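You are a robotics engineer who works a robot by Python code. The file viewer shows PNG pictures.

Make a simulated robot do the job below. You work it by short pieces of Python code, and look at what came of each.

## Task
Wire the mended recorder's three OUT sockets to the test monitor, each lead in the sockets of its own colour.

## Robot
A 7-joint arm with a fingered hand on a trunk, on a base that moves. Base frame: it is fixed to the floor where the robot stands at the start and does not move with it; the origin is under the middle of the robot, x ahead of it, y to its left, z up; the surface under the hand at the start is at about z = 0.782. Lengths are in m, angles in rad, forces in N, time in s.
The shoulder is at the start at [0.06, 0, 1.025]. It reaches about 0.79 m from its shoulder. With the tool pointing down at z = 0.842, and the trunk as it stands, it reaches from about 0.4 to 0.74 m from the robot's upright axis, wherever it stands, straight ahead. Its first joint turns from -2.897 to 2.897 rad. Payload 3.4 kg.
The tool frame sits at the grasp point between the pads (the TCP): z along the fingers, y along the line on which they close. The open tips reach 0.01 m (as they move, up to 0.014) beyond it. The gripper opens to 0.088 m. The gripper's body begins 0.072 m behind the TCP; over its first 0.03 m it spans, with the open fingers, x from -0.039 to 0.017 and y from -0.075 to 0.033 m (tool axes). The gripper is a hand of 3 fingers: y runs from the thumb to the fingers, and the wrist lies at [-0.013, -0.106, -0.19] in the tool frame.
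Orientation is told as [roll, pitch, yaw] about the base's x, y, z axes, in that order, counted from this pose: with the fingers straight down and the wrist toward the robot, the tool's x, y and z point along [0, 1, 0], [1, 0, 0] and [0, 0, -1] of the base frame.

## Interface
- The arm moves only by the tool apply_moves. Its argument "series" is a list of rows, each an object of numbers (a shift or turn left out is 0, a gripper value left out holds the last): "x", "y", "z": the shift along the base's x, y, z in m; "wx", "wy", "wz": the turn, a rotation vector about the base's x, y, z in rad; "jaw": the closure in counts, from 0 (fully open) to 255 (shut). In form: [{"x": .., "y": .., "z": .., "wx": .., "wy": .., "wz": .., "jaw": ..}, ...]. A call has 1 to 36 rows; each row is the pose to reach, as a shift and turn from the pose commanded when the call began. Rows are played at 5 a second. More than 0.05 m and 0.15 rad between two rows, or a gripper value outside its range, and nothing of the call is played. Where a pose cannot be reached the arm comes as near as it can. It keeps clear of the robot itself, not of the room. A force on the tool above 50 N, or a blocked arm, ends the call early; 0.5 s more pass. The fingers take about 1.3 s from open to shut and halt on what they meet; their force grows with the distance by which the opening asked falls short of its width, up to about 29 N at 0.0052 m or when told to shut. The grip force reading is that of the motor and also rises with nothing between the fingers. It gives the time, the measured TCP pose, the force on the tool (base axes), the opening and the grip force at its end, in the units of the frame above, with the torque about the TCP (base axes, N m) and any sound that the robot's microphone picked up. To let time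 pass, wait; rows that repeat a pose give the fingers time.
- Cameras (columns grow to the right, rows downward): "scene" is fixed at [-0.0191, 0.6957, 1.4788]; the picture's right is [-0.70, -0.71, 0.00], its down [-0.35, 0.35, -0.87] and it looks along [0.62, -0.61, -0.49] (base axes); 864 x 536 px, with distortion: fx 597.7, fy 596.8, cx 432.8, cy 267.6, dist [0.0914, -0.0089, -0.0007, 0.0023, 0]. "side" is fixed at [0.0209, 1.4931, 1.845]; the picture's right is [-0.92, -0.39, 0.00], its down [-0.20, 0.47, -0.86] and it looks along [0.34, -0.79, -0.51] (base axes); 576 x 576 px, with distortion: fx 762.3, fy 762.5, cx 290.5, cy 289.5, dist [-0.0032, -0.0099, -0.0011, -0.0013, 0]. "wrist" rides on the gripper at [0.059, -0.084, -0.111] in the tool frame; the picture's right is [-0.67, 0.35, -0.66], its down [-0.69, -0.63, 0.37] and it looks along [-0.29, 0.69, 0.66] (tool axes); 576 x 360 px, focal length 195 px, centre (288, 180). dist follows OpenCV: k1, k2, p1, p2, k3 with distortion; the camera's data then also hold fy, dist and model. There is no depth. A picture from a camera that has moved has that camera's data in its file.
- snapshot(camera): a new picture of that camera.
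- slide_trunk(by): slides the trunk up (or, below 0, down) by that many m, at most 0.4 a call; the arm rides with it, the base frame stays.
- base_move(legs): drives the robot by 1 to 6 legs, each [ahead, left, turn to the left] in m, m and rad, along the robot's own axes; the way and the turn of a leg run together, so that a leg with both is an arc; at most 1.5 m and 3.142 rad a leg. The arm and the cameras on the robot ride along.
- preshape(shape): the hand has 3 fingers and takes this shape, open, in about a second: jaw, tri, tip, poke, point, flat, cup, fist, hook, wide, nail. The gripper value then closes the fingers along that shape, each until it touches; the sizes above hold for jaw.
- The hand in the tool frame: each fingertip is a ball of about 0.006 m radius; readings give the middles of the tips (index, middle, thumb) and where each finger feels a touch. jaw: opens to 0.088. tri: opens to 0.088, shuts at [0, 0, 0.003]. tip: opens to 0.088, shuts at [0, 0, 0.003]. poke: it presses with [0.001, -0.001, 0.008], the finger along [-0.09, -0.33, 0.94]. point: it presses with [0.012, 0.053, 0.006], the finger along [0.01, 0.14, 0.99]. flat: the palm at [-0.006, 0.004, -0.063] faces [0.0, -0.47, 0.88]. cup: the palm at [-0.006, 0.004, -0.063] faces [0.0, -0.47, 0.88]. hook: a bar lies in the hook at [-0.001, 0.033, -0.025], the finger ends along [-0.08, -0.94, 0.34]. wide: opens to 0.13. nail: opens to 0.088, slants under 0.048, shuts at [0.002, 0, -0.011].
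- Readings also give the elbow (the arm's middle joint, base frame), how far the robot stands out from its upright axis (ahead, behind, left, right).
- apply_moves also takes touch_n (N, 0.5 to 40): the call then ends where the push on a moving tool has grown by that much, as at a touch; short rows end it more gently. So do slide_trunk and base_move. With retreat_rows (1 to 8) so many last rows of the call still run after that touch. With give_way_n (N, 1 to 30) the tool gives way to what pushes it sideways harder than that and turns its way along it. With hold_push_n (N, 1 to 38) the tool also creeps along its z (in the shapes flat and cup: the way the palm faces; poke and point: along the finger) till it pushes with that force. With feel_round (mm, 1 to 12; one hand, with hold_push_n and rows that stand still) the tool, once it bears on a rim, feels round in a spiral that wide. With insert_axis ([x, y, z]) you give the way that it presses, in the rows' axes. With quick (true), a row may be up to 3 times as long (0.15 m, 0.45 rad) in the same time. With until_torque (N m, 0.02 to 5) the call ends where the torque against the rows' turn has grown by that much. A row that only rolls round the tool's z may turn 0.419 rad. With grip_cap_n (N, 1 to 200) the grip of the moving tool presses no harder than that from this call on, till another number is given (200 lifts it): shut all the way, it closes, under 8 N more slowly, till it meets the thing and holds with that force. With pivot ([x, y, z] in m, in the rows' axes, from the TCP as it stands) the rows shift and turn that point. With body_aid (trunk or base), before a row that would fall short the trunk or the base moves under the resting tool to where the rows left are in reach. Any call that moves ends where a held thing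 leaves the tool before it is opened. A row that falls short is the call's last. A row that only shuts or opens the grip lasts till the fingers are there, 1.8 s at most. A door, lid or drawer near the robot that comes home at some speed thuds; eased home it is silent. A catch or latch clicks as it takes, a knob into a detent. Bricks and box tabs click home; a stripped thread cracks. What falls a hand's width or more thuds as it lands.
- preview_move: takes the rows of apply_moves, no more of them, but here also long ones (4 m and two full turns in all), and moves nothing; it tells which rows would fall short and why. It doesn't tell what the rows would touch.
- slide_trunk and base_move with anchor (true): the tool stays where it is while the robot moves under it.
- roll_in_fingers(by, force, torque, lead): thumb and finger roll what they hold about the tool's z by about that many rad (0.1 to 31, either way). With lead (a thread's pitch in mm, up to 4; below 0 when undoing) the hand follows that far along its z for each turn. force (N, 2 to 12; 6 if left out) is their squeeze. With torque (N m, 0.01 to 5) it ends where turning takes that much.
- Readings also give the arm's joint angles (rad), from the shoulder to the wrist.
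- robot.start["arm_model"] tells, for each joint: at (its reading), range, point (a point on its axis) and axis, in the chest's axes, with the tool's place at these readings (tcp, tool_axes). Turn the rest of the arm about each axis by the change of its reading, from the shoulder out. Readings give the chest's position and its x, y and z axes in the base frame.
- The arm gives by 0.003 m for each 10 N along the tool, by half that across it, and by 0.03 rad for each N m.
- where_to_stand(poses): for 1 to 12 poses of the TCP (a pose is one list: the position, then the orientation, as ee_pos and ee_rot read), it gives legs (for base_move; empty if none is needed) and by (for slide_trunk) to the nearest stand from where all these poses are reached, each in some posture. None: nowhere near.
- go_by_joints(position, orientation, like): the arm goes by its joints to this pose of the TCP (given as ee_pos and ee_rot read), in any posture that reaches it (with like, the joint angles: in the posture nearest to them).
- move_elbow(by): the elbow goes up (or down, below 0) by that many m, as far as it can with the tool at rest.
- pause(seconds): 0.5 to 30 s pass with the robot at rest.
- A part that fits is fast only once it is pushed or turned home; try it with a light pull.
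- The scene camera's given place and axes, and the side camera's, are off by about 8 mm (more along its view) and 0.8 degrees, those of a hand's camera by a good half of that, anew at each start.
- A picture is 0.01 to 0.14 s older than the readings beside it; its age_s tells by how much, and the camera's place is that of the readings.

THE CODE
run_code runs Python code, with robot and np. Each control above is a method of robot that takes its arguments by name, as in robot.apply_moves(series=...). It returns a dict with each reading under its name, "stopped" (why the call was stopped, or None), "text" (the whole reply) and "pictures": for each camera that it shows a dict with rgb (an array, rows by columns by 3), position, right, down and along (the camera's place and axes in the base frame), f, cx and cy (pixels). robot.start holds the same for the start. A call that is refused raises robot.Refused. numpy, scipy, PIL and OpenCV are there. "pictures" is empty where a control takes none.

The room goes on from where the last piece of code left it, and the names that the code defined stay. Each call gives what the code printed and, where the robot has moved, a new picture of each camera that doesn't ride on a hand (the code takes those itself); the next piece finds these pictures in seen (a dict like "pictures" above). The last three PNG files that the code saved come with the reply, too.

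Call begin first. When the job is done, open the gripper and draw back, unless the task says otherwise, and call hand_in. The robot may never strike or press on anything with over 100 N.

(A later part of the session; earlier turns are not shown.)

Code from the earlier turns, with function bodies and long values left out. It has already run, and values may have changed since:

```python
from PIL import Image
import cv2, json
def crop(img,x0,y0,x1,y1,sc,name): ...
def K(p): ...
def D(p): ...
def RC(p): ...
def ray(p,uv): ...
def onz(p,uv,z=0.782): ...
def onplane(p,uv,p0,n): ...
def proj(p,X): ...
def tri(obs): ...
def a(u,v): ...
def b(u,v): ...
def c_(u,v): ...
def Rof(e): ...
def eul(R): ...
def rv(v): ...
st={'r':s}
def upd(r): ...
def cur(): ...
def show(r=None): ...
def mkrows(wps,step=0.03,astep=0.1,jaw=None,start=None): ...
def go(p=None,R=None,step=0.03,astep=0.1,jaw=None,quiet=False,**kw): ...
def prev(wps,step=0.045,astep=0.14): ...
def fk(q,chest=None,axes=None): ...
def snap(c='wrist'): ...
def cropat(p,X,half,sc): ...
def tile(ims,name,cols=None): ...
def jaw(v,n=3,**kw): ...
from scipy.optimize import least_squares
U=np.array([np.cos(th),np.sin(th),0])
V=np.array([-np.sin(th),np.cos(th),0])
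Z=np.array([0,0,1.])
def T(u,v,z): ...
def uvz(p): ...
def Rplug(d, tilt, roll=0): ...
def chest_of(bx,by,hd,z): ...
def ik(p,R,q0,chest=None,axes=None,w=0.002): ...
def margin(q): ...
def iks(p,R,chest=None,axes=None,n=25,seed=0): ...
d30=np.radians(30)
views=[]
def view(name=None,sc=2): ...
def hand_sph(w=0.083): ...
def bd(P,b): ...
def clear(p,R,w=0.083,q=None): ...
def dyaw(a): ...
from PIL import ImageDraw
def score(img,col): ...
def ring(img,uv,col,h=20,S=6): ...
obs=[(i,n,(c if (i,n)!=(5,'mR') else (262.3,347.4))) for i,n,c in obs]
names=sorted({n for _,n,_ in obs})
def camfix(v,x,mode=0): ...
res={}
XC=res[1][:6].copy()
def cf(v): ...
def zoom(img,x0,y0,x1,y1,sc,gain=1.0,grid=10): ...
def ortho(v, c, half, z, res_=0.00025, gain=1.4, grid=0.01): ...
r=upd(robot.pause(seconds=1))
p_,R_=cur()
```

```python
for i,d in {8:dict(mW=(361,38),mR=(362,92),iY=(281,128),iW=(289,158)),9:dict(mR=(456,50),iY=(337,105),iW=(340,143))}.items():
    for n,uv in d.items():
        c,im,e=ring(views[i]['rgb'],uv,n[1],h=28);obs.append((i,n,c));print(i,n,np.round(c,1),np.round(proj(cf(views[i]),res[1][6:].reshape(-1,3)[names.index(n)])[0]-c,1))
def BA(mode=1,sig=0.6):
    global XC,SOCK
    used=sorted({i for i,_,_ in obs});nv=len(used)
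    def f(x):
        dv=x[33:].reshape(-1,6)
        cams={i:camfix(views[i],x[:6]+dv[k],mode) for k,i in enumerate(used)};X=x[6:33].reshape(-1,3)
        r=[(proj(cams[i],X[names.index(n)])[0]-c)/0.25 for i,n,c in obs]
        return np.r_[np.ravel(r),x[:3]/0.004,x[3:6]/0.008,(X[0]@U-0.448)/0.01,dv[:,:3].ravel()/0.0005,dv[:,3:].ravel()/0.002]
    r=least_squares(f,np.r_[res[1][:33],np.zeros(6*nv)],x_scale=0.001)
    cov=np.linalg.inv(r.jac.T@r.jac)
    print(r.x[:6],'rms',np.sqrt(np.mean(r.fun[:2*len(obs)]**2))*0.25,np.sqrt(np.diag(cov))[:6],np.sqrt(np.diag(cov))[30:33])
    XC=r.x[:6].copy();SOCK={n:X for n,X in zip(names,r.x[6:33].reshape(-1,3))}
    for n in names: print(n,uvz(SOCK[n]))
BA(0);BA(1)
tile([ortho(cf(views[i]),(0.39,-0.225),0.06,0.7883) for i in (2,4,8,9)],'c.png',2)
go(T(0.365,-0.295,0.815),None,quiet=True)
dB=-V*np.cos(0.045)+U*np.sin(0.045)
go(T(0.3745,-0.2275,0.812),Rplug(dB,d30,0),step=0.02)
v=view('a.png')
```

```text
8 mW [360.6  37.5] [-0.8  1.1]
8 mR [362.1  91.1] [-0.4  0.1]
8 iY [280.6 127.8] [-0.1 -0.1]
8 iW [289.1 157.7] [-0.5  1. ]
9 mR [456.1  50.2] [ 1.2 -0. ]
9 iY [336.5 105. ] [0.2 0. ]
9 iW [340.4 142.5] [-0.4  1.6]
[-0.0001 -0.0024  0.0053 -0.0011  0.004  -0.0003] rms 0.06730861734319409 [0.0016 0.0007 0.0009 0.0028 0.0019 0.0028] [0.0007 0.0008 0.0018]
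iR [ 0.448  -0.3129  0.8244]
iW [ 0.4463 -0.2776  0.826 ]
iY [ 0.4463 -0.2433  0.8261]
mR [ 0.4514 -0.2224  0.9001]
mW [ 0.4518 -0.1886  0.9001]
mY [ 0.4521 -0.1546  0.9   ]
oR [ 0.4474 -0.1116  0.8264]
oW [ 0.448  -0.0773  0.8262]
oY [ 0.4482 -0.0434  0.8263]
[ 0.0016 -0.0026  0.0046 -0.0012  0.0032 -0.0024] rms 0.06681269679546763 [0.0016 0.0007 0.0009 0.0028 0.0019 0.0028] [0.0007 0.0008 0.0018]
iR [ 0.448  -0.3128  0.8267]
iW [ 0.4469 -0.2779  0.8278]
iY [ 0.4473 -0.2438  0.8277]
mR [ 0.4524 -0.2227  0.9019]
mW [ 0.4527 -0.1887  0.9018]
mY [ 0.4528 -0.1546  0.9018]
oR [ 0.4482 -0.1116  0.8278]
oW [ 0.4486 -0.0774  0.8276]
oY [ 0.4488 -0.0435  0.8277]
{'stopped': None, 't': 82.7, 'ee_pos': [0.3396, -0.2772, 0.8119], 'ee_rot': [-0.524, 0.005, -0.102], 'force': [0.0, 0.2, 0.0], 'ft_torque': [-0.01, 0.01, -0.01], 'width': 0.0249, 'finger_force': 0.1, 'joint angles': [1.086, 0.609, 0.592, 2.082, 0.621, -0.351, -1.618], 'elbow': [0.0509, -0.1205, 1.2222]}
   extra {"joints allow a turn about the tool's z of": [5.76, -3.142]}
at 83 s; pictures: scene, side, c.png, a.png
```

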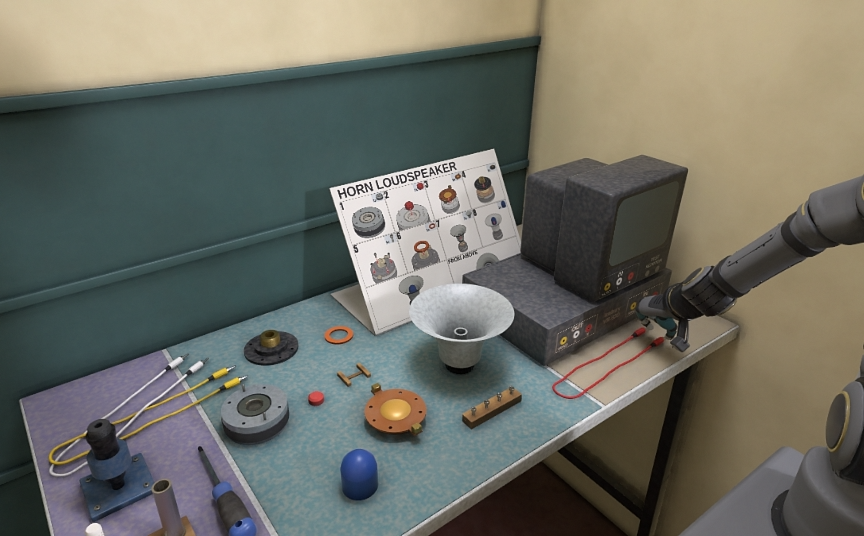

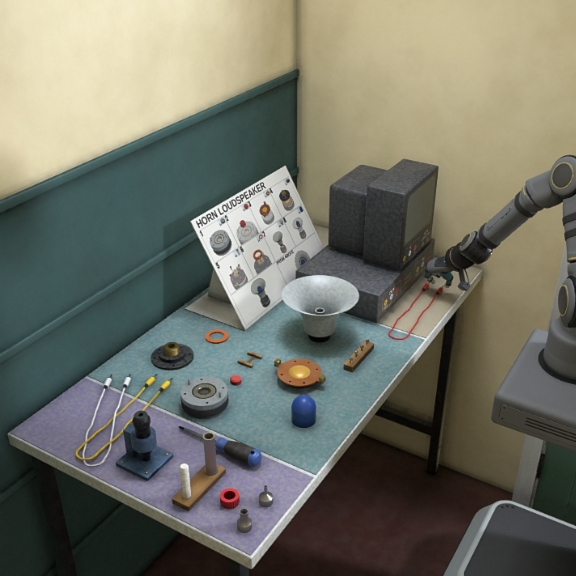

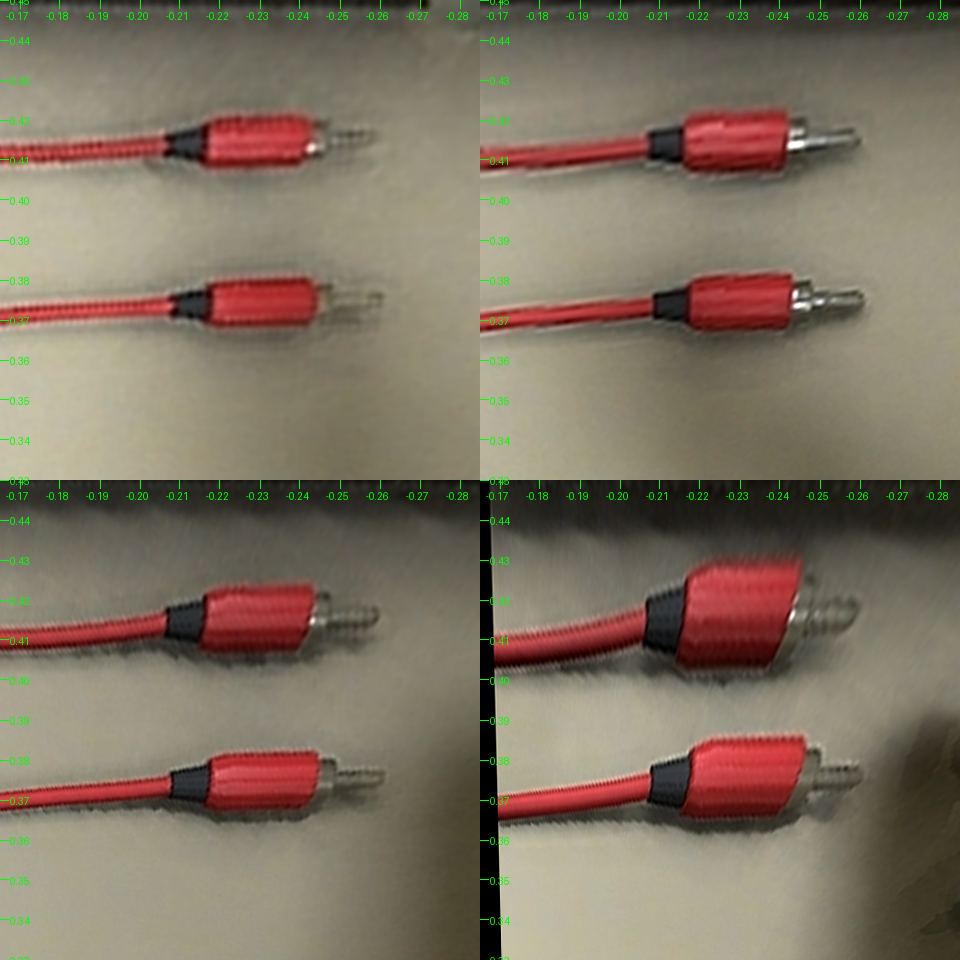

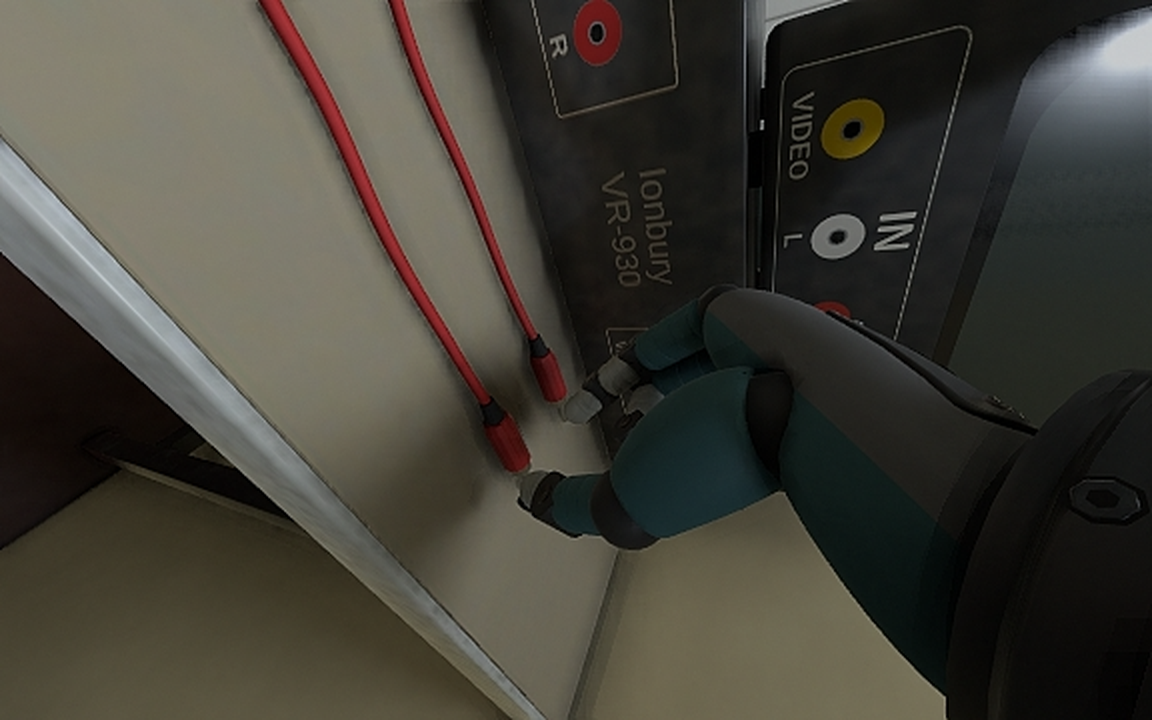

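```python
def tz(r=None):
    r=r or st['r']; p_,R_=cur()
    print('uvz',uvz(p_),'F',uvz(np.array(r.get('mean force',r['force']))).round(2),'w',r['width'],'ff',r['finger_force'],'tips',r['fingertips'][0],r['fingertips'][2],'touch',r.get('touch'),'| stop:',(r['stopped'] or '')[:60], r.get('sound',''), [l for l in r['text'].split('\n') if 'sound' in l or 'heard' in l or 'click' in l])
go(T(0.3748,-0.2275,0.799),Rplug(dB,d30,0),step=0.01,quiet=True);tz()
go(T(0.3748,-0.2275,0.789),None,step=0.001,touch_n=1.5,quiet=True);tz()
v=view();i1=zoom(v['rgb'],230,170,330,270,6,2)
r=jaw(255,4,grip_cap_n=10);tz()
r=upd(robot.pause(seconds=0.6));tz()
v=view();i2=zoom(v['rgb'],230,170,330,270,6,2)
tile([i1,i2],'a.png')
```

```text
uvz [ 0.3749 -0.2287  0.8001] F [-0.93  0.17  0.4 ] w 0.0249 ff 0.0 tips [0.0004, 0.0179, 0.0034] [0.0013, -0.0204, 0.0031] touch None | stop:   []
{'stopped': "stopped in row 10: the force on the tool changed by as much as was asked; the commanded pose now lies on the row's line, as far along as the tool got", 't': 86.0, 'ee_pos': [0.3397, -0.2784, 0.7917], 'ee_rot': [-0.517, 0.0, -0.093], 'force': [-0.8, 0.8, 1.4], 'ft_torque': [0.04, 0.03, 0.01], 'width': 0.0245, 'finger_force': 0.1, 'joint angles': [1.115, 0.693, 0.611, 2.072, 0.529, -0.396, -1.585], 'elbow': [0.0539, -0.1377, 1.2073]}
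   extra {'touch': [None, None, [0.003, -0.0234, 0.0096]], "joints allow a turn about the tool's z of": [5.934, -3.142], 'stopped in row 10': "the force on the tool changed by as much as was asked; the commanded pose now lies on the row's line, as far along as the tool got"}
uvz [ 0.3755 -0.2278  0.7917] F [-0.9   0.68  1.4 ] w 0.0245 ff 0.1 tips [0.0004, 0.0179, 0.0034] [0.0005, -0.0196, 0.0035] touch [None, None, [0.003, -0.0234, 0.0096]] | stop: stopped in row 10: the force on the tool changed by as much   []
uvz [ 0.3757 -0.228   0.7918] F [ 0.42 -0.08  1.72] w 0.0053 ff 6.5 tips [0.0009, 0.0084, 0.0042] [-0.0004, -0.0104, 0.0029] touch [[0.0007, 0.0049, 0.0039], None, [0.0003, -0.0072, 0.0033]] | stop:   []
uvz [ 0.3755 -0.228   0.7919] F [-0.18 -0.26  1.29] w 0.0045 ff 4.5 tips [0.0009, 0.0084, 0.0042] [0.0005, -0.0109, 0.0025] touch [[0.0009, 0.0051, 0.0049], None, [0.0, -0.0062, 0.0026]] | stop:   []
at 88 s; pictures: scene, side, a.png
```

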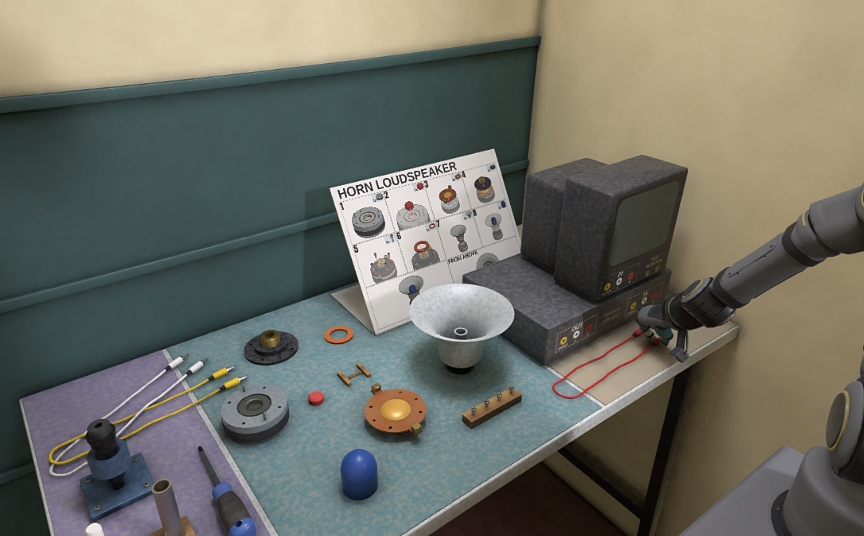

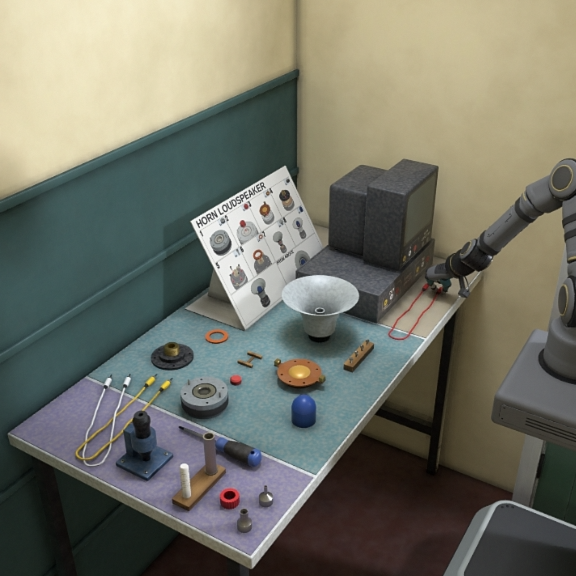

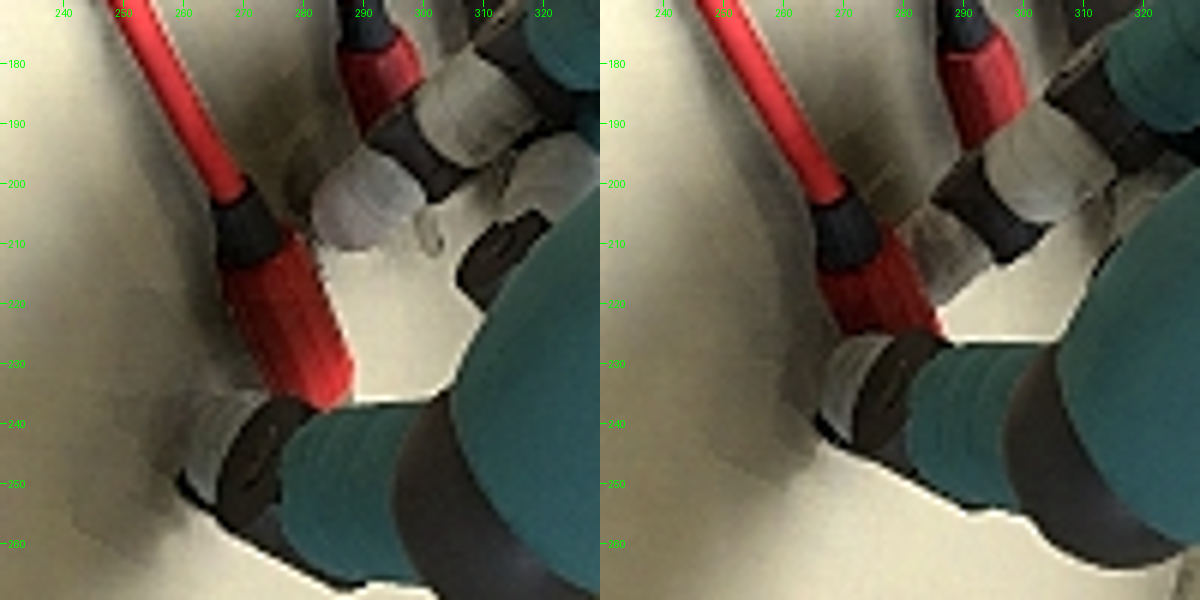

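```python
r=jaw(255,4,grip_cap_n=20);tz()
r=upd(robot.pause(seconds=0.6));tz()
v=view();i1=zoom(v['rgb'],230,170,330,270,6,2);gref=v
go(cur()[0]+[0,0,0.03],None,step=0.006,quiet=True);tz()
v=view();i2=zoom(v['rgb'],230,170,330,270,6,2)
tile([i1,i2],'a.png')
cropat(snap('scene'),cur()[0],50,8).save('b.png')
```

```text
uvz [ 0.3757 -0.2281  0.7918] F [-0.38  0.1   0.59] w 0.0047 ff 9.3 tips [0.0009, 0.0073, 0.0042] [0.0005, -0.0109, 0.0025] touch [[0.0008, 0.0039, 0.0044], None, [0.0006, -0.0076, 0.003]] | stop:   []
uvz [ 0.3757 -0.2281  0.7918] F [0.35 0.15 0.78] w 0.0047 ff 9.2 tips [0.0009, 0.0073, 0.0042] [0.0005, -0.0109, 0.0025] touch [[0.0016, 0.0047, 0.0039], None, [-0.0001, -0.0072, 0.003]] | stop:   []
uvz [ 0.3747 -0.2272  0.8223] F [ 0.16  0.33 -0.5 ] w 0.0047 ff 9.2 tips [0.0003, 0.007, 0.0045] [0.0005, -0.0109, 0.0025] touch [[0.0002, 0.0046, 0.0033], None, [0.0, -0.0072, 0.0033]] | stop:   []
at 91 s; pictures: scene, side, a.png, b.png
```

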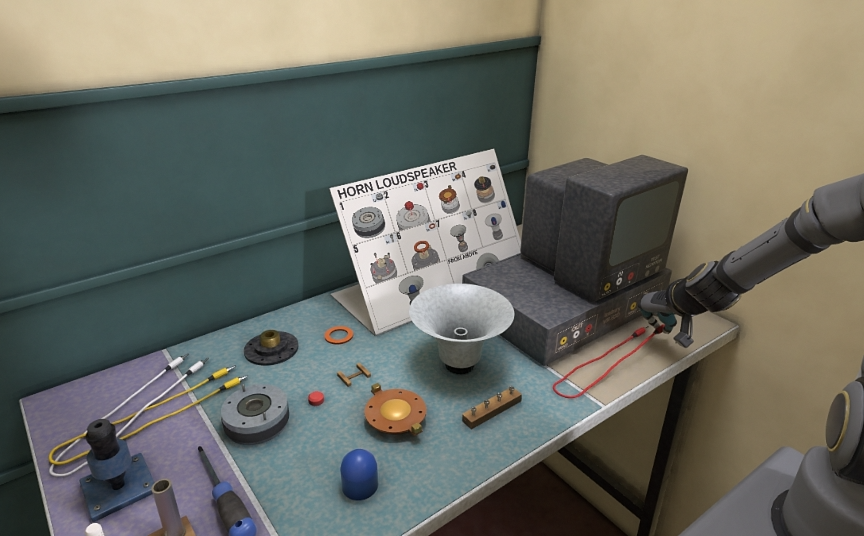

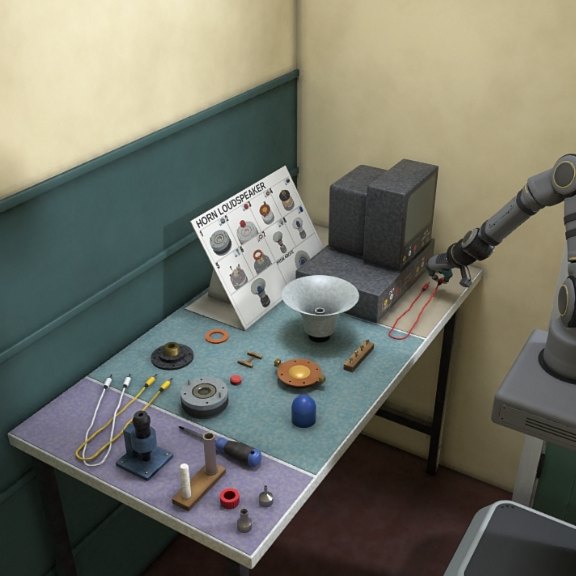

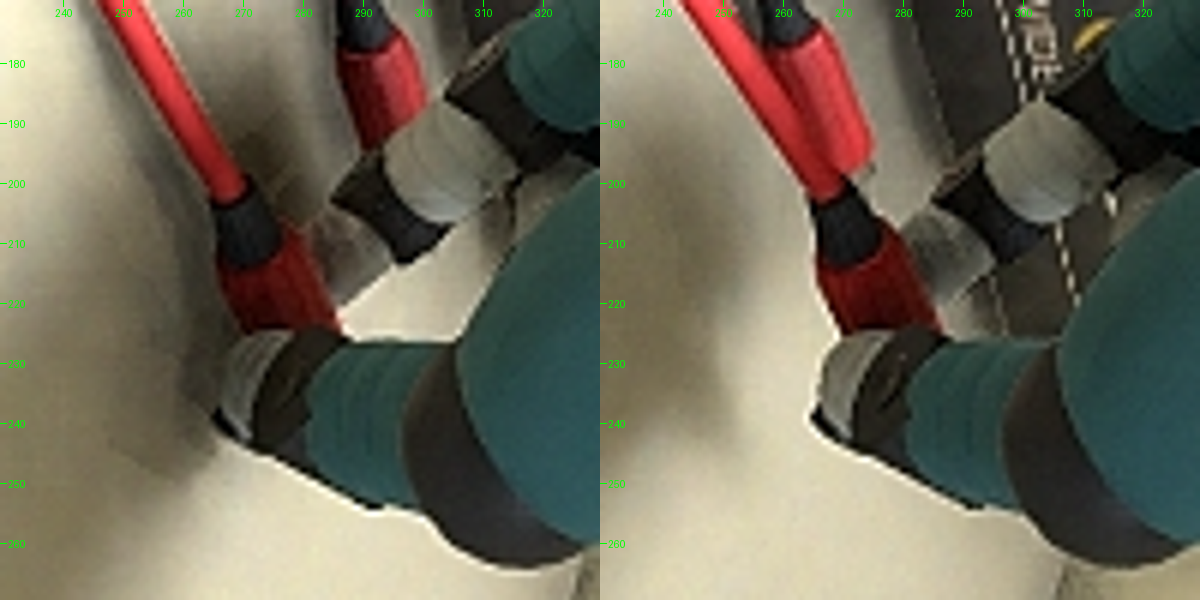

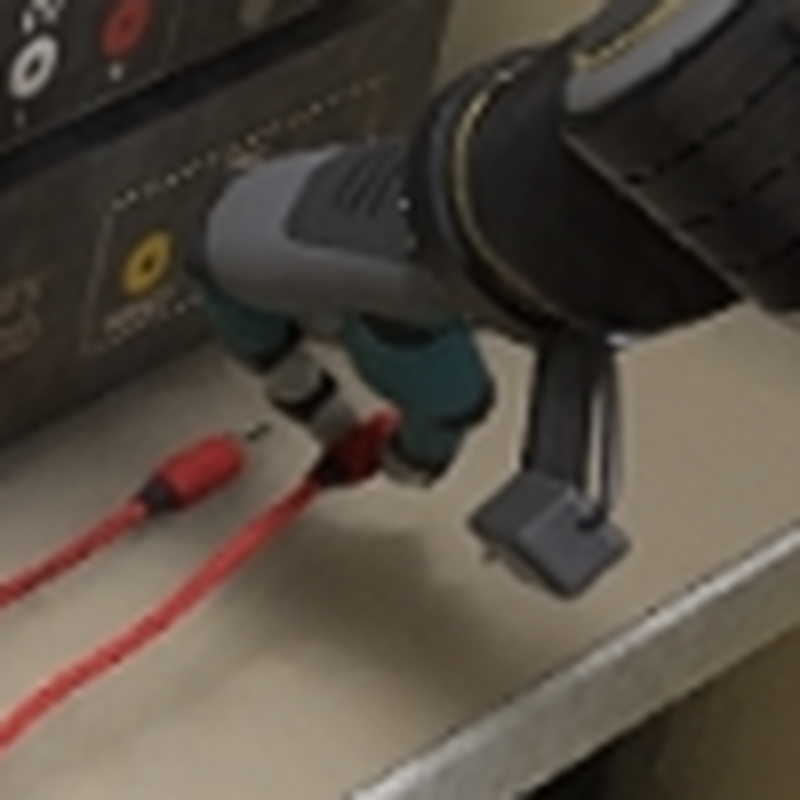

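```python
PROF=[(0,0.0008),(-0.002,0.0016),(-0.013,0.0016),(-0.013,0.0043),(-0.018,0.0043),(-0.018,0.006),(-0.040,0.006),(-0.044,0.0046),(-0.044,0.004),(-0.053,0.0027)]
def plugpts(tip,d):
    e1=np.cross(d,[0.1,0.2,1]);e1/=np.linalg.norm(e1);e2=np.cross(d,e1);a_=np.linspace(0,2*np.pi,25)
    return [tip+s_*d+r_*(np.outer(np.cos(a_),e1)+np.outer(np.sin(a_),e2)) for s_,r_ in PROF]
def overlay(v,plugs=(),pts=(),box=(230,170,330,270),sc=6,gain=2,fix=True):
    im=zoom(v['rgb'],*box,sc,gain);d=ImageDraw.Draw(im);c=cf(v) if fix else v
    tr=lambda m:[tuple(x) for x in (m-np.array(box[:2])+.5)*sc]
    for tip,dd in plugs:
        rings=[proj(c,k) for k in plugpts(tip,dd)]
        for a_,b_ in ((1,2),(3,4),(5,6),(6,7),(8,9)):
            h=cv2.convexHull(np.r_[rings[a_],rings[b_]].astype(np.float32))[:,0];d.line(tr(np.r_[h,h[:1]]),fill=(0,255,255))
    for X in pts:
        x,y=tr(proj(c,X))[0];d.line([(x-5,y),(x+5,y)],fill=(0,255,0));d.line([(x,y-5),(x,y+5)],fill=(0,255,0))
    return im
tipw=T(0.3758,-0.2605,0.7882);dw=tipw-T(0.3740,-0.2075,0.7882);dw/=np.linalg.norm(dw)
G={'tip':gref['R'].T@(tipw-gref['tcp']),'d':gref['R'].T@dw};print(G)
def held(v=None):
    p_,R_=(v['tcp'],v['R']) if v else cur(); return p_+R_@G['tip'],R_@G['d']
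r=jaw(255,4,grip_cap_n=200);tz()
r=upd(robot.pause(seconds=0.6));tz()
v=view()
tile([overlay(views[-5],[(tipw,dw)]),overlay(gref,[held(gref)]),overlay(views[-2],[held(views[-2])]),overlay(v,[held(v)])],'a.png',2)
```

```text
{'tip': array([-0.0263, -0.0015,  0.0191]), 'd': array([-0.8692, -0.0144,  0.4942])}
uvz [ 0.3747 -0.2274  0.8223] F [-0.02  0.07 -0.16] w 0.0031 ff 12.9 tips [0.0017, 0.0081, 0.0045] [0.0008, -0.0101, 0.0027] touch [[0.0006, 0.0047, 0.0043], None, [0.0, -0.0065, 0.0031]] | stop:   []
uvz [ 0.3747 -0.2274  0.8223] F [-0.05  0.38 -0.28] w 0.0036 ff 13.2 tips [0.0, 0.0078, 0.0037] [0.0039, -0.0099, 0.0014] touch [[0.0014, 0.0052, 0.0042], None, [0.0034, -0.0067, 0.0019]] | stop:   []
at 93 s; pictures: scene, side, a.png
```

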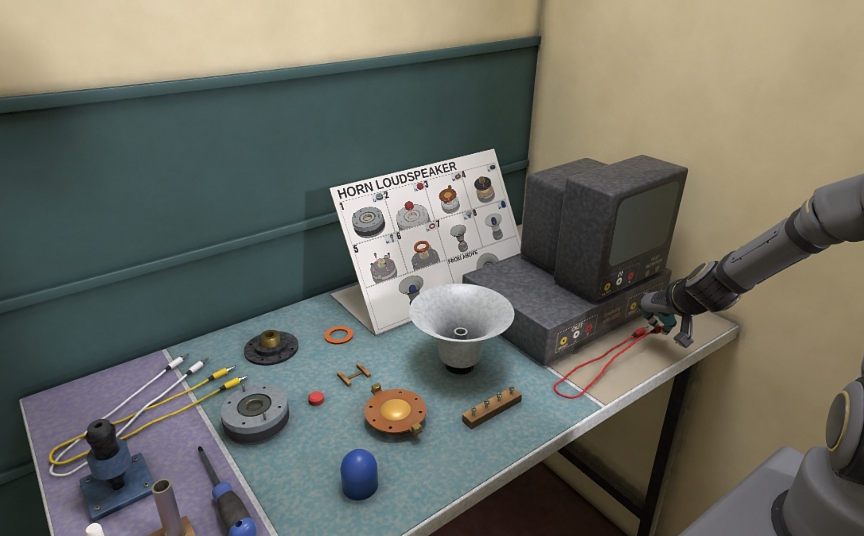

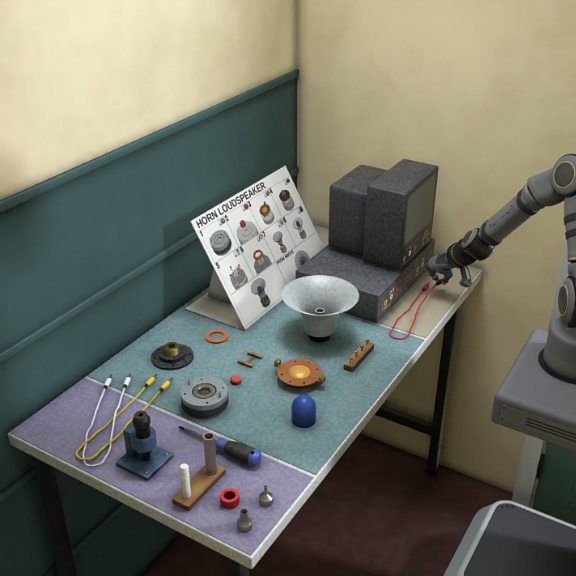

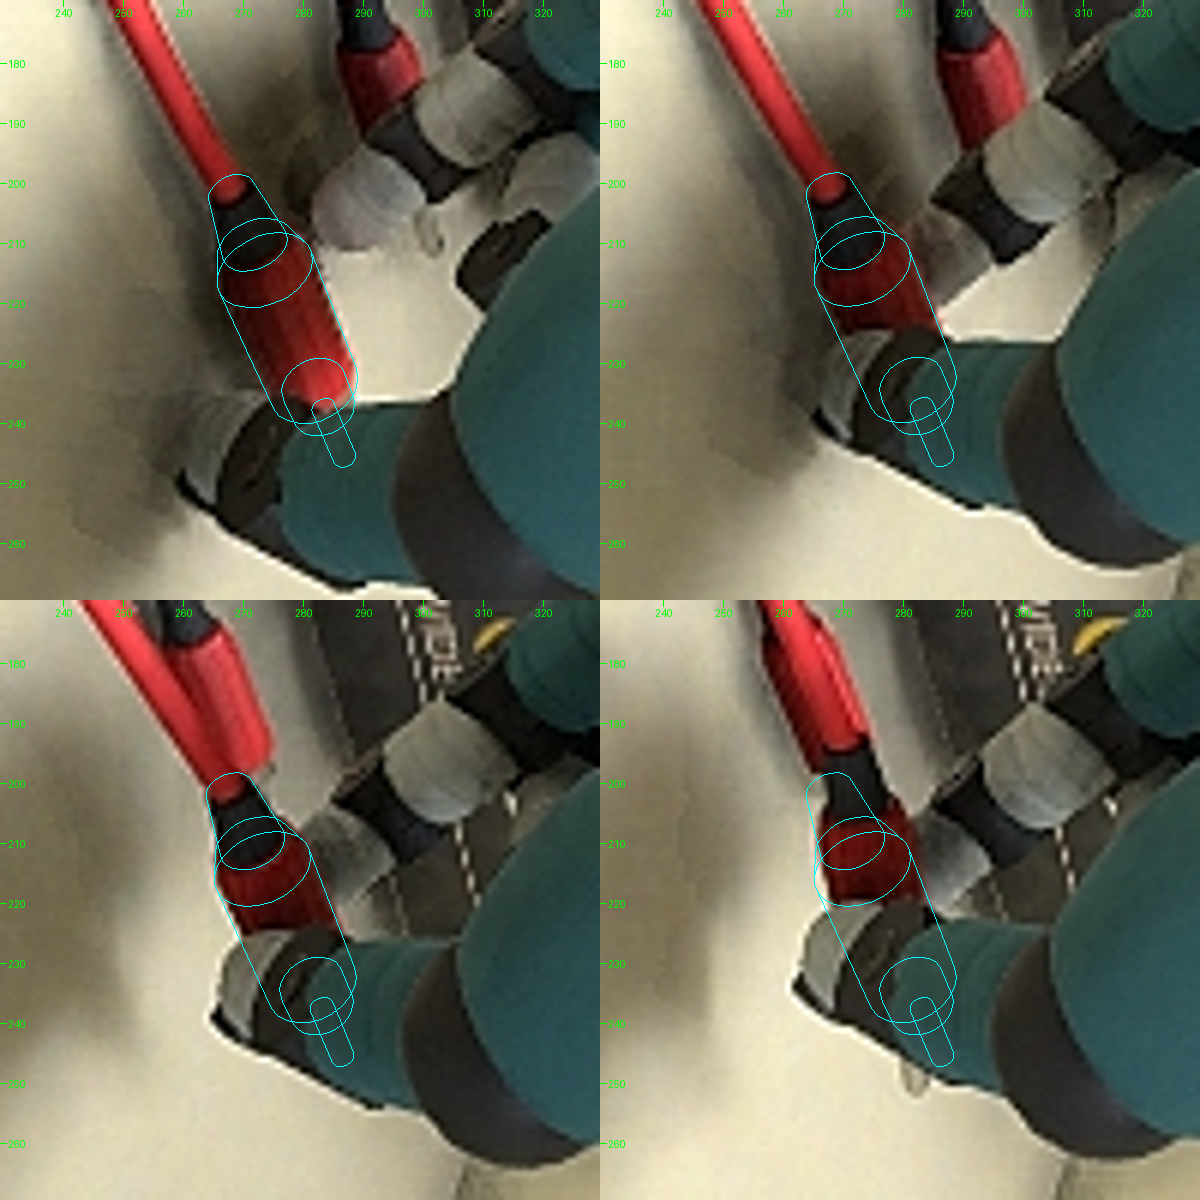

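```python
r=upd(robot.pause(seconds=1.5));tz()
v=view();i1=overlay(v,[held(v)])
go(cur()[0]+[0,0,-0.024],None,step=0.008,quiet=True);tz()
go(cur()[0]+[0,0,-0.009],None,step=0.001,touch_n=1.5,quiet=True);tz()
r=jaw(180,3);tz()
go(cur()[0]+[0,0,0.03],None,step=0.008,quiet=True);tz()
go(T(0.365,-0.28,0.85),Rplug(-V,0.3),quiet=True)
v=view()
tile([i1,ortho(cf(v),(0.39,-0.225),0.06,0.7883,0.0002)],'a.png')
```

```text
uvz [ 0.3747 -0.2274  0.8222] F [-0.09 -0.02 -0.26] w 0.0034 ff 13.2 tips [0.0009, 0.0076, 0.0043] [0.0012, -0.0095, 0.0018] touch [[0.0016, 0.0042, 0.004], None, [0.0015, -0.0074, 0.0035]] | stop:   []
uvz [ 0.3756 -0.2291  0.7966] F [ 0.34 -0.25  0.4 ] w 0.0047 ff 13.3 tips [0.0024, 0.0062, 0.0039] [-0.0022, -0.0106, 0.0018] touch [[0.003, 0.0043, 0.0036], None, [-0.0009, -0.0071, 0.0025]] | stop:   []
{'stopped': "stopped in row 7: the force on the tool changed by as much as was asked; the commanded pose now lies on the row's line, as far along as the tool got", 't': 97.8, 'ee_pos': [0.3385, -0.2801, 0.7939], 'ee_rot': [-0.519, -0.002, -0.095], 'force': [-0.4, -1.4, 3.1], 'ft_torque': [-0.02, -0.01, -0.04], 'width': 0.0041, 'finger_force': 13.0, 'joint angles': [1.103, 0.682, 0.593, 2.07, 0.513, -0.387, -1.56], 'elbow': [0.0509, -0.1344, 1.2095]}
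   extra {'touch': [[0.0041, 0.0053, 0.0051], None, [0.0007, -0.0065, 0.003]], "joints allow a turn about the tool's z of": [6.109, -3.142], 'stopped in row 7': "the force on the tool changed by as much as was asked; the commanded pose now lies on the row's line, as far along as the tool got"}
uvz [ 0.3746 -0.2296  0.7939] F [-0.2  -1.44  3.1 ] w 0.0041 ff 13.0 tips [0.0036, 0.0075, 0.0042] [0.0004, -0.0107, 0.003] touch [[0.0041, 0.0053, 0.0051], None, [0.0007, -0.0065, 0.003]] | stop: stopped in row 7: the force on the tool changed by as much a  []
uvz [ 0.3745 -0.2287  0.7939] F [-0.25 -0.61  1.3 ] w 0.0266 ff 0.1 tips [0.0, 0.0195, 0.0037] [-0.0006, -0.0202, 0.0017] touch None | stop:   []
uvz [ 0.374 -0.229  0.824] F [-0.08  0.59 -0.1 ] w 0.0265 ff 0.0 tips [-0.0001, 0.0188, 0.0025] [-0.0006, -0.0202, 0.0017] touch None | stop:   []
at 102 s; pictures: scene, side, a.png
```

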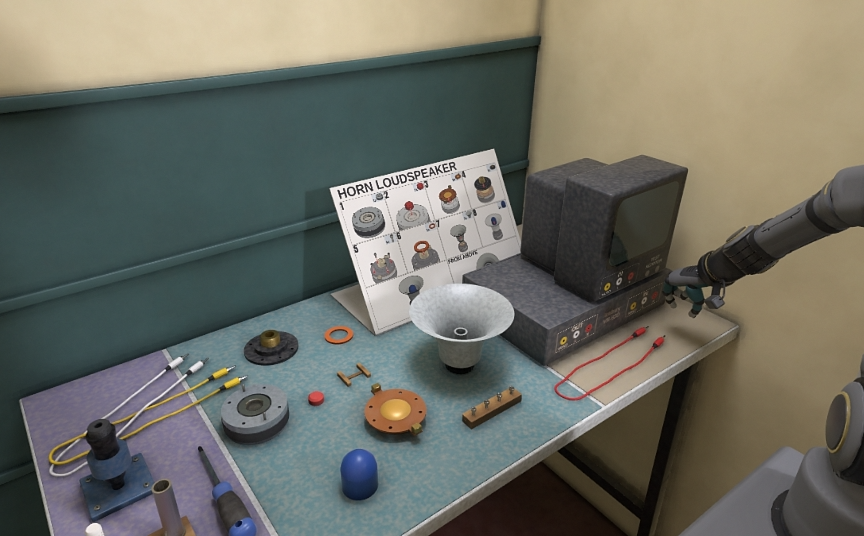

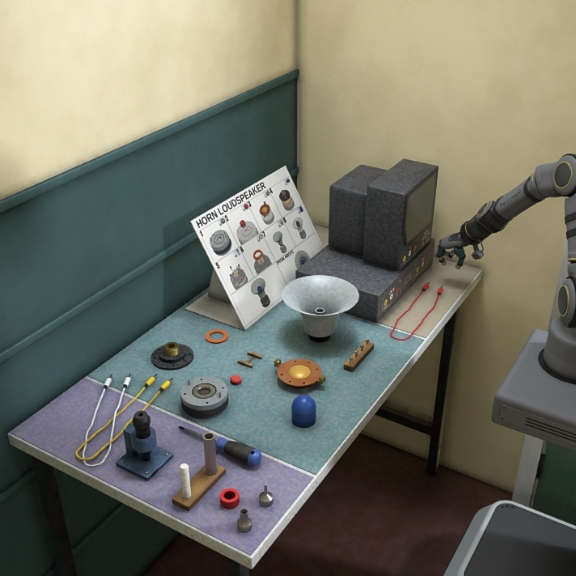

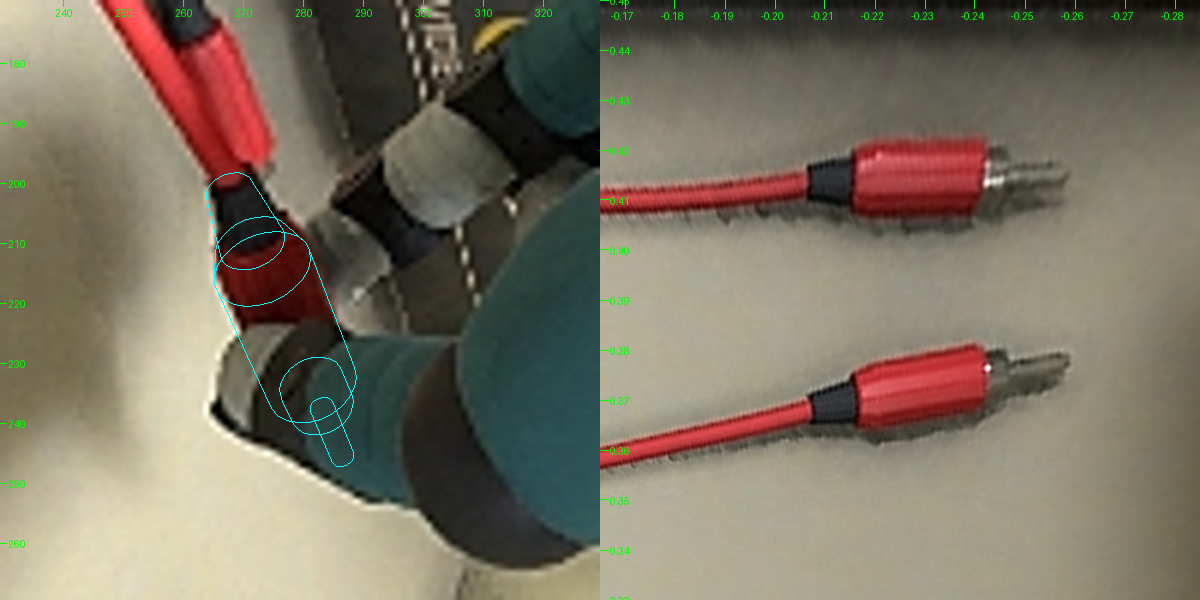

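```python
upd(robot.preshape(shape='jaw'));r=jaw(180,3);tz();print(r['fingertips'])
def pickpose(tip,boot,s_,tilt,roll=0):
    d=tip-boot;d[2]=0;d/=np.linalg.norm(d);p_=tip-d*s_;return p_,Rplug(d,tilt,roll),d
tipw=T(0.3772,-0.259,0.7882);bootw=T(0.3688,-0.2065,0.7882)
p_,R_,dw=pickpose(tipw,bootw,0.034,np.radians(20),-0.03)
go(p_+[0,0,0.03],R_,step=0.02,quiet=True);tz()
v=view();i0=overlay(v,[(tipw,dw)])
go(p_+[0,0,0.011],R_,step=0.01,quiet=True);tz()
go(p_+[0,0,0.0],None,step=0.001,touch_n=1.5,quiet=True);tz()
v=view();i1=overlay(v,[(tipw,dw)])
r=jaw(255,4,grip_cap_n=10);tz()
r=upd(robot.pause(seconds=0.6));tz();print(r['fingertips'])
v=view();i2=overlay(v,[(tipw,dw)])
r=jaw(255,4,grip_cap_n=20);tz()
r=upd(robot.pause(seconds=0.6));tz();print(r['fingertips'])
v=view();i3=overlay(v,[(tipw,dw)]);gref=v
tile([i0,i1,i2,i3],'a.png',2)
```

```text
uvz [ 0.3681 -0.2796  0.8469] F [-0.05 -0.08  0.03] w 0.0235 ff 0.0 tips [0.0049, 0.0171, 0.0032] [-0.0002, -0.0159, 0.0017] touch None | stop:   []
[[0.0049, 0.0171, 0.0032], [-0.009, 0.0177, 0.0027], [-0.0002, -0.0159, 0.0017]]
uvz [ 0.3723 -0.2241  0.8204] F [ 0.58  0.18 -0.5 ] w 0.0238 ff 0.1 tips [0.0052, 0.0193, 0.0044] [0.0007, -0.0193, 0.003] touch None | stop:   []
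uvz [ 0.3703 -0.2265  0.7995] F [ 0.42 -0.14 -0.4 ] w 0.0238 ff 0.1 tips [0.0052, 0.0193, 0.0044] [0.0007, -0.0193, 0.003] touch None | stop:   []
{'stopped': "stopped in row 7: the force on the tool changed by as much as was asked; the commanded pose now lies on the row's line, as far along as the tool got", 't': 109.1, 'ee_pos': [0.3342, -0.2767, 0.7949], 'ee_rot': [-0.348, 0.028, 0.015], 'force': [-0.2, 0.0, 1.3], 'ft_torque': [0.03, 0.03, 0.02], 'width': 0.0238, 'finger_force': 0.1, 'joint angles': [1.196, 0.682, 0.613, 1.991, 0.546, -0.073, -1.653], 'elbow': [0.038, -0.139, 1.2105]}
   extra {'touch': [[0.0084, 0.0194, 0.0105], None, None], "joints allow a turn about the tool's z of": [6.109, -2.793], 'stopped in row 7': "the force on the tool changed by as much as was asked; the commanded pose now lies on the row's line, as far along as the tool got"}
uvz [ 0.3699 -0.2269  0.7949] F [-0.2  -0.03  1.3 ] w 0.0238 ff 0.1 tips [0.0052, 0.0193, 0.0044] [0.0007, -0.0193, 0.003] touch [[0.0084, 0.0194, 0.0105], None, None] | stop: stopped in row 7: the force on the tool changed by as much a  []
uvz [ 0.37   -0.2268  0.7953] F [1.03 0.43 1.88] w 0.0039 ff 4.9 tips [0.0053, 0.0074, 0.0035] [0.0003, -0.0088, 0.003] touch [[0.0052, 0.0044, 0.0047], [-0.0089, 0.0053, 0.0072], [0.0002, -0.0058, 0.0046]] | stop:   []
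uvz [ 0.37   -0.2268  0.7952] F [ 1.21 -0.22  1.68] w 0.0039 ff 4.6 tips [0.0053, 0.0074, 0.0035] [0.0003, -0.0088, 0.003] touch [[0.0048, 0.0043, 0.0037], [-0.0093, 0.0047, 0.0074], [0.0014, -0.006, 0.0049]] | stop:   []
[[0.0053, 0.0074, 0.0035], [-0.0082, 0.0065, 0.0038], [0.0003, -0.0088, 0.003]]
uvz [ 0.3699 -0.2269  0.7954] F [0.83 0.1  1.92] w 0.0036 ff 4.5 tips [0.0053, 0.0074, 0.0035] [0.0003, -0.0088, 0.003] touch [[0.0051, 0.0042, 0.0036], [-0.0086, 0.0045, 0.007], [0.002, -0.0059, 0.0051]] | stop:   []
uvz [ 0.3699 -0.2269  0.7954] F [ 0.74 -0.23  2.38] w 0.0035 ff 4.7 tips [0.0053, 0.0074, 0.0035] [0.0003, -0.0088, 0.003] touch [[0.0062, 0.0041, 0.0043], [-0.0078, 0.0054, 0.0069], [0.0019, -0.0055, 0.0045]] | stop:   []
[[0.0053, 0.0074, 0.0035], [-0.0082, 0.0065, 0.0038], [0.0003, -0.0088, 0.003]]
at 113 s; pictures: scene, side, a.png
```

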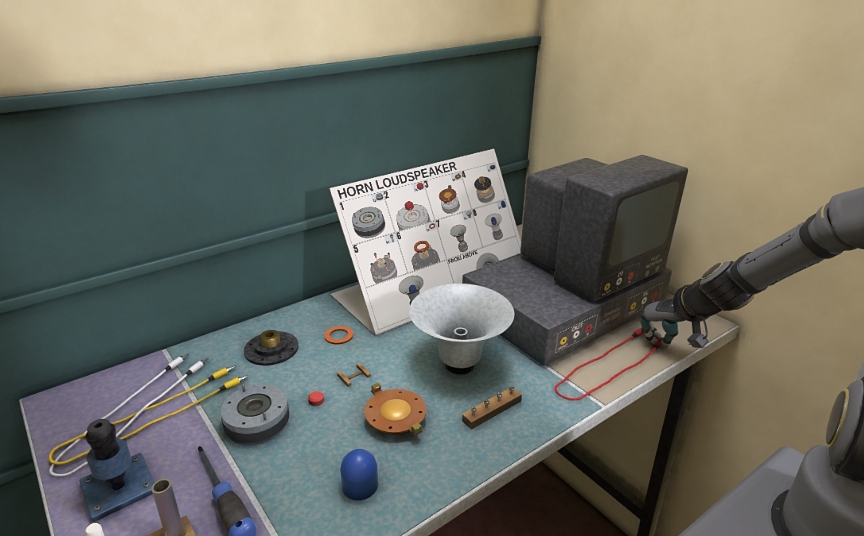

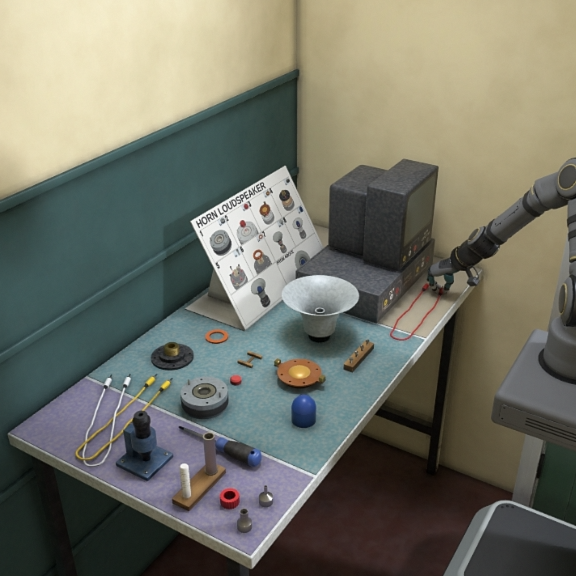

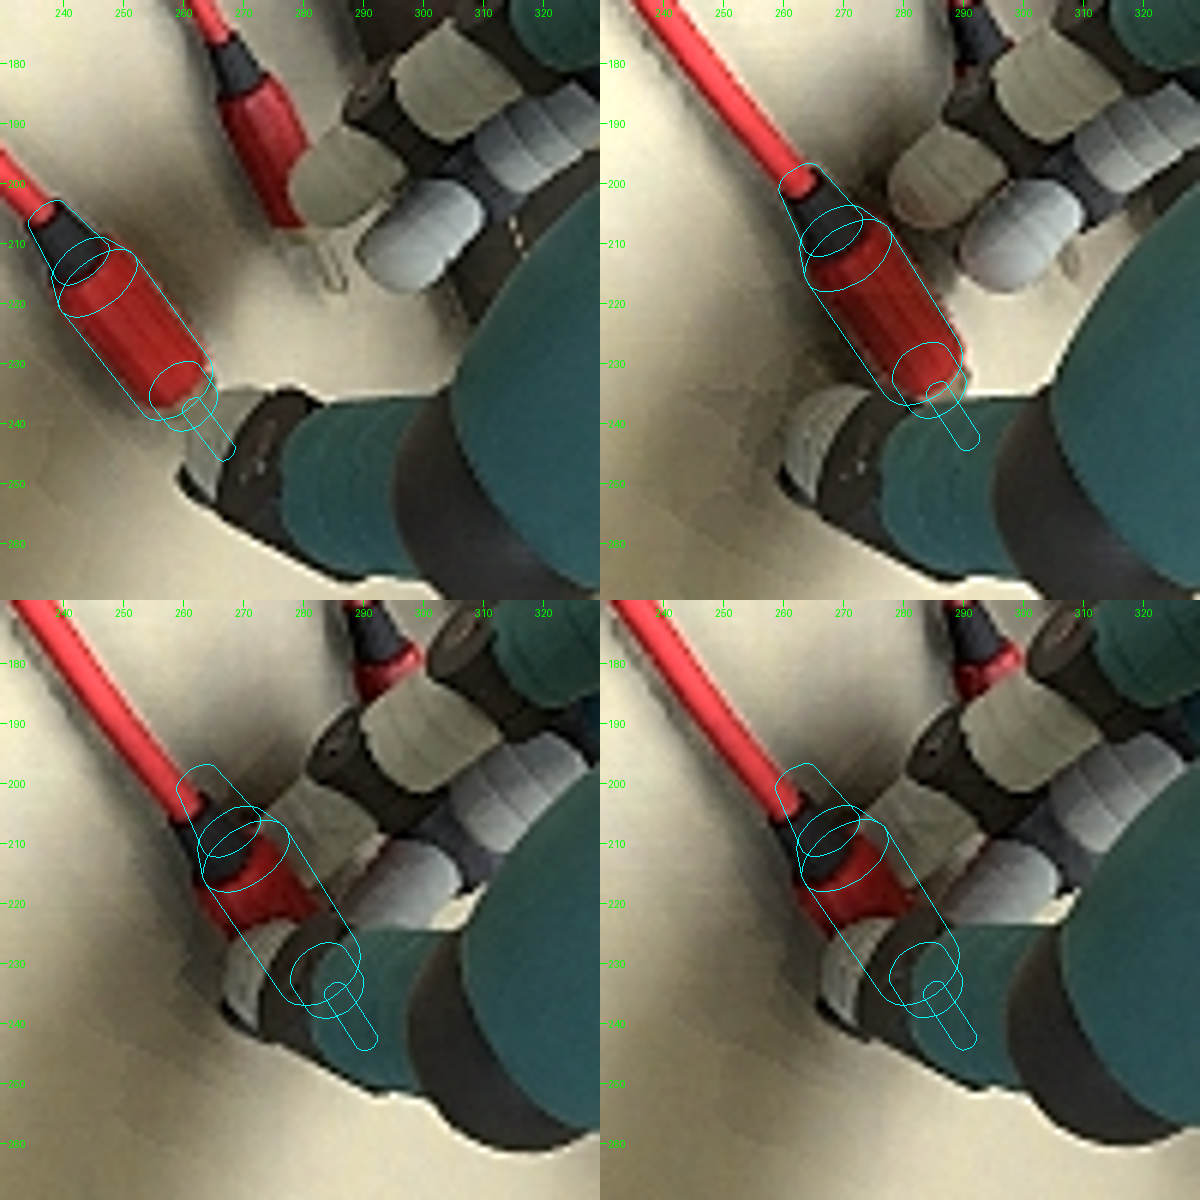

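```python
r=jaw(180,3);tz()
go(cur()[0]+[0,0,0.03],None,step=0.008,quiet=True)
go(T(0.355,-0.27,0.85),Rplug(-V,0.3),quiet=True)
upd(robot.preshape(shape='tip'));r=jaw(180,3);tz()
v=view()
def fitplug(v,tip,boot,col,z=0.7882,show_=True):
    # fit a plug lying on the table to the coloured body mask; returns tip, boot
    c=cf(v);S=4
    m0=proj(c,(tip+boot)/2)[0];x0,y0=int(max(0,m0[0]-35)),int(max(0,m0[1]-35))
    big=cv2.resize(v['rgb'][y0:y0+70,x0:x0+70],None,fx=S,fy=S,interpolation=cv2.INTER_CUBIC).astype(float)
    if col=='R': sc=(big[...,0]-(big[...,1]+big[...,2])/2)/(big.sum(-1)/3+15);m=np.clip((sc-0.3)/0.4,0,1)
    elif col=='Y': sc=((big[...,0]+big[...,1])/2-big[...,2])/(big.sum(-1)/3+15);m=np.clip((sc-0.45)/0.3,0,1)
    else: sc=big.min(-1);t_=np.percentile(sc,50);m=np.clip((sc-t_*1.15)/(t_*0.25),0,1)
    def mk(x):
        d=np.array([np.cos(x[2]),np.sin(x[2]),0]);t=np.array([x[0],x[1],z])+d*0.03;return t,d
    def cost(x):
        t,d=mk(x);rings=[(proj(c,k)-[x0,y0]+.5)*S-.5 for k in plugpts(t,d)]
        im=np.zeros(m.shape,np.uint8);h=cv2.convexHull((np.concatenate(rings[5:8])*16).astype(np.int32));cv2.fillConvexPoly(im,h,255,cv2.LINE_AA,4)
        h=cv2.convexHull((np.concatenate(rings[8:10])*16).astype(np.int32));cv2.fillConvexPoly(im,h,0,cv2.LINE_AA,4)
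        return ((im/255.)*(1-2*m)).sum()
    from scipy.optimize import minimize
    d=(tip-boot);d/=np.linalg.norm(d);x=np.r_[(tip-0.03*d)[:2],np.arctan2(d[1],d[0])]
    r=minimize(cost,x,method='Nelder-Mead',options=dict(initial_simplex=np.r_[[x],x+np.diag([0.002,0.002,0.1])],xatol=2e-5,fatol=0.5))
    t,d=mk(r.x);return t,t-0.053*d
tipw,bootw=fitplug(v,tipw,bootw,'R');print(uvz(tipw),uvz(bootw))
m0=proj(cf(v),(tipw+bootw)/2)[0].astype(int)
tile([overlay(v,[(tipw,(tipw-bootw)/0.053)],box=(m0[0]-40,m0[1]-40,m0[0]+40,m0[1]+40),sc=7),ortho(cf(v),(0.39,-0.225),0.06,0.7883,0.0002)],'a.png')
```

```text
uvz [ 0.37   -0.2269  0.7949] F [ 0.24 -0.11  1.18] w 0.0267 ff 0.0 tips [0.0057, 0.0186, 0.0043] [0.0005, -0.0203, 0.0018] touch [[0.0077, 0.02, 0.01], None, None] | stop:   []
uvz [ 0.3535 -0.2697  0.8496] F [ 0.04 -0.04  0.07] w 0.0249 ff 0.0 tips [-0.0007, 0.0183, 0.0032] [0.0001, -0.0184, 0.002] touch None | stop:   []
[ 0.3753 -0.2583  0.7882] [ 0.3652 -0.2063  0.7882]
at 120 s; pictures: scene, side, a.png
```

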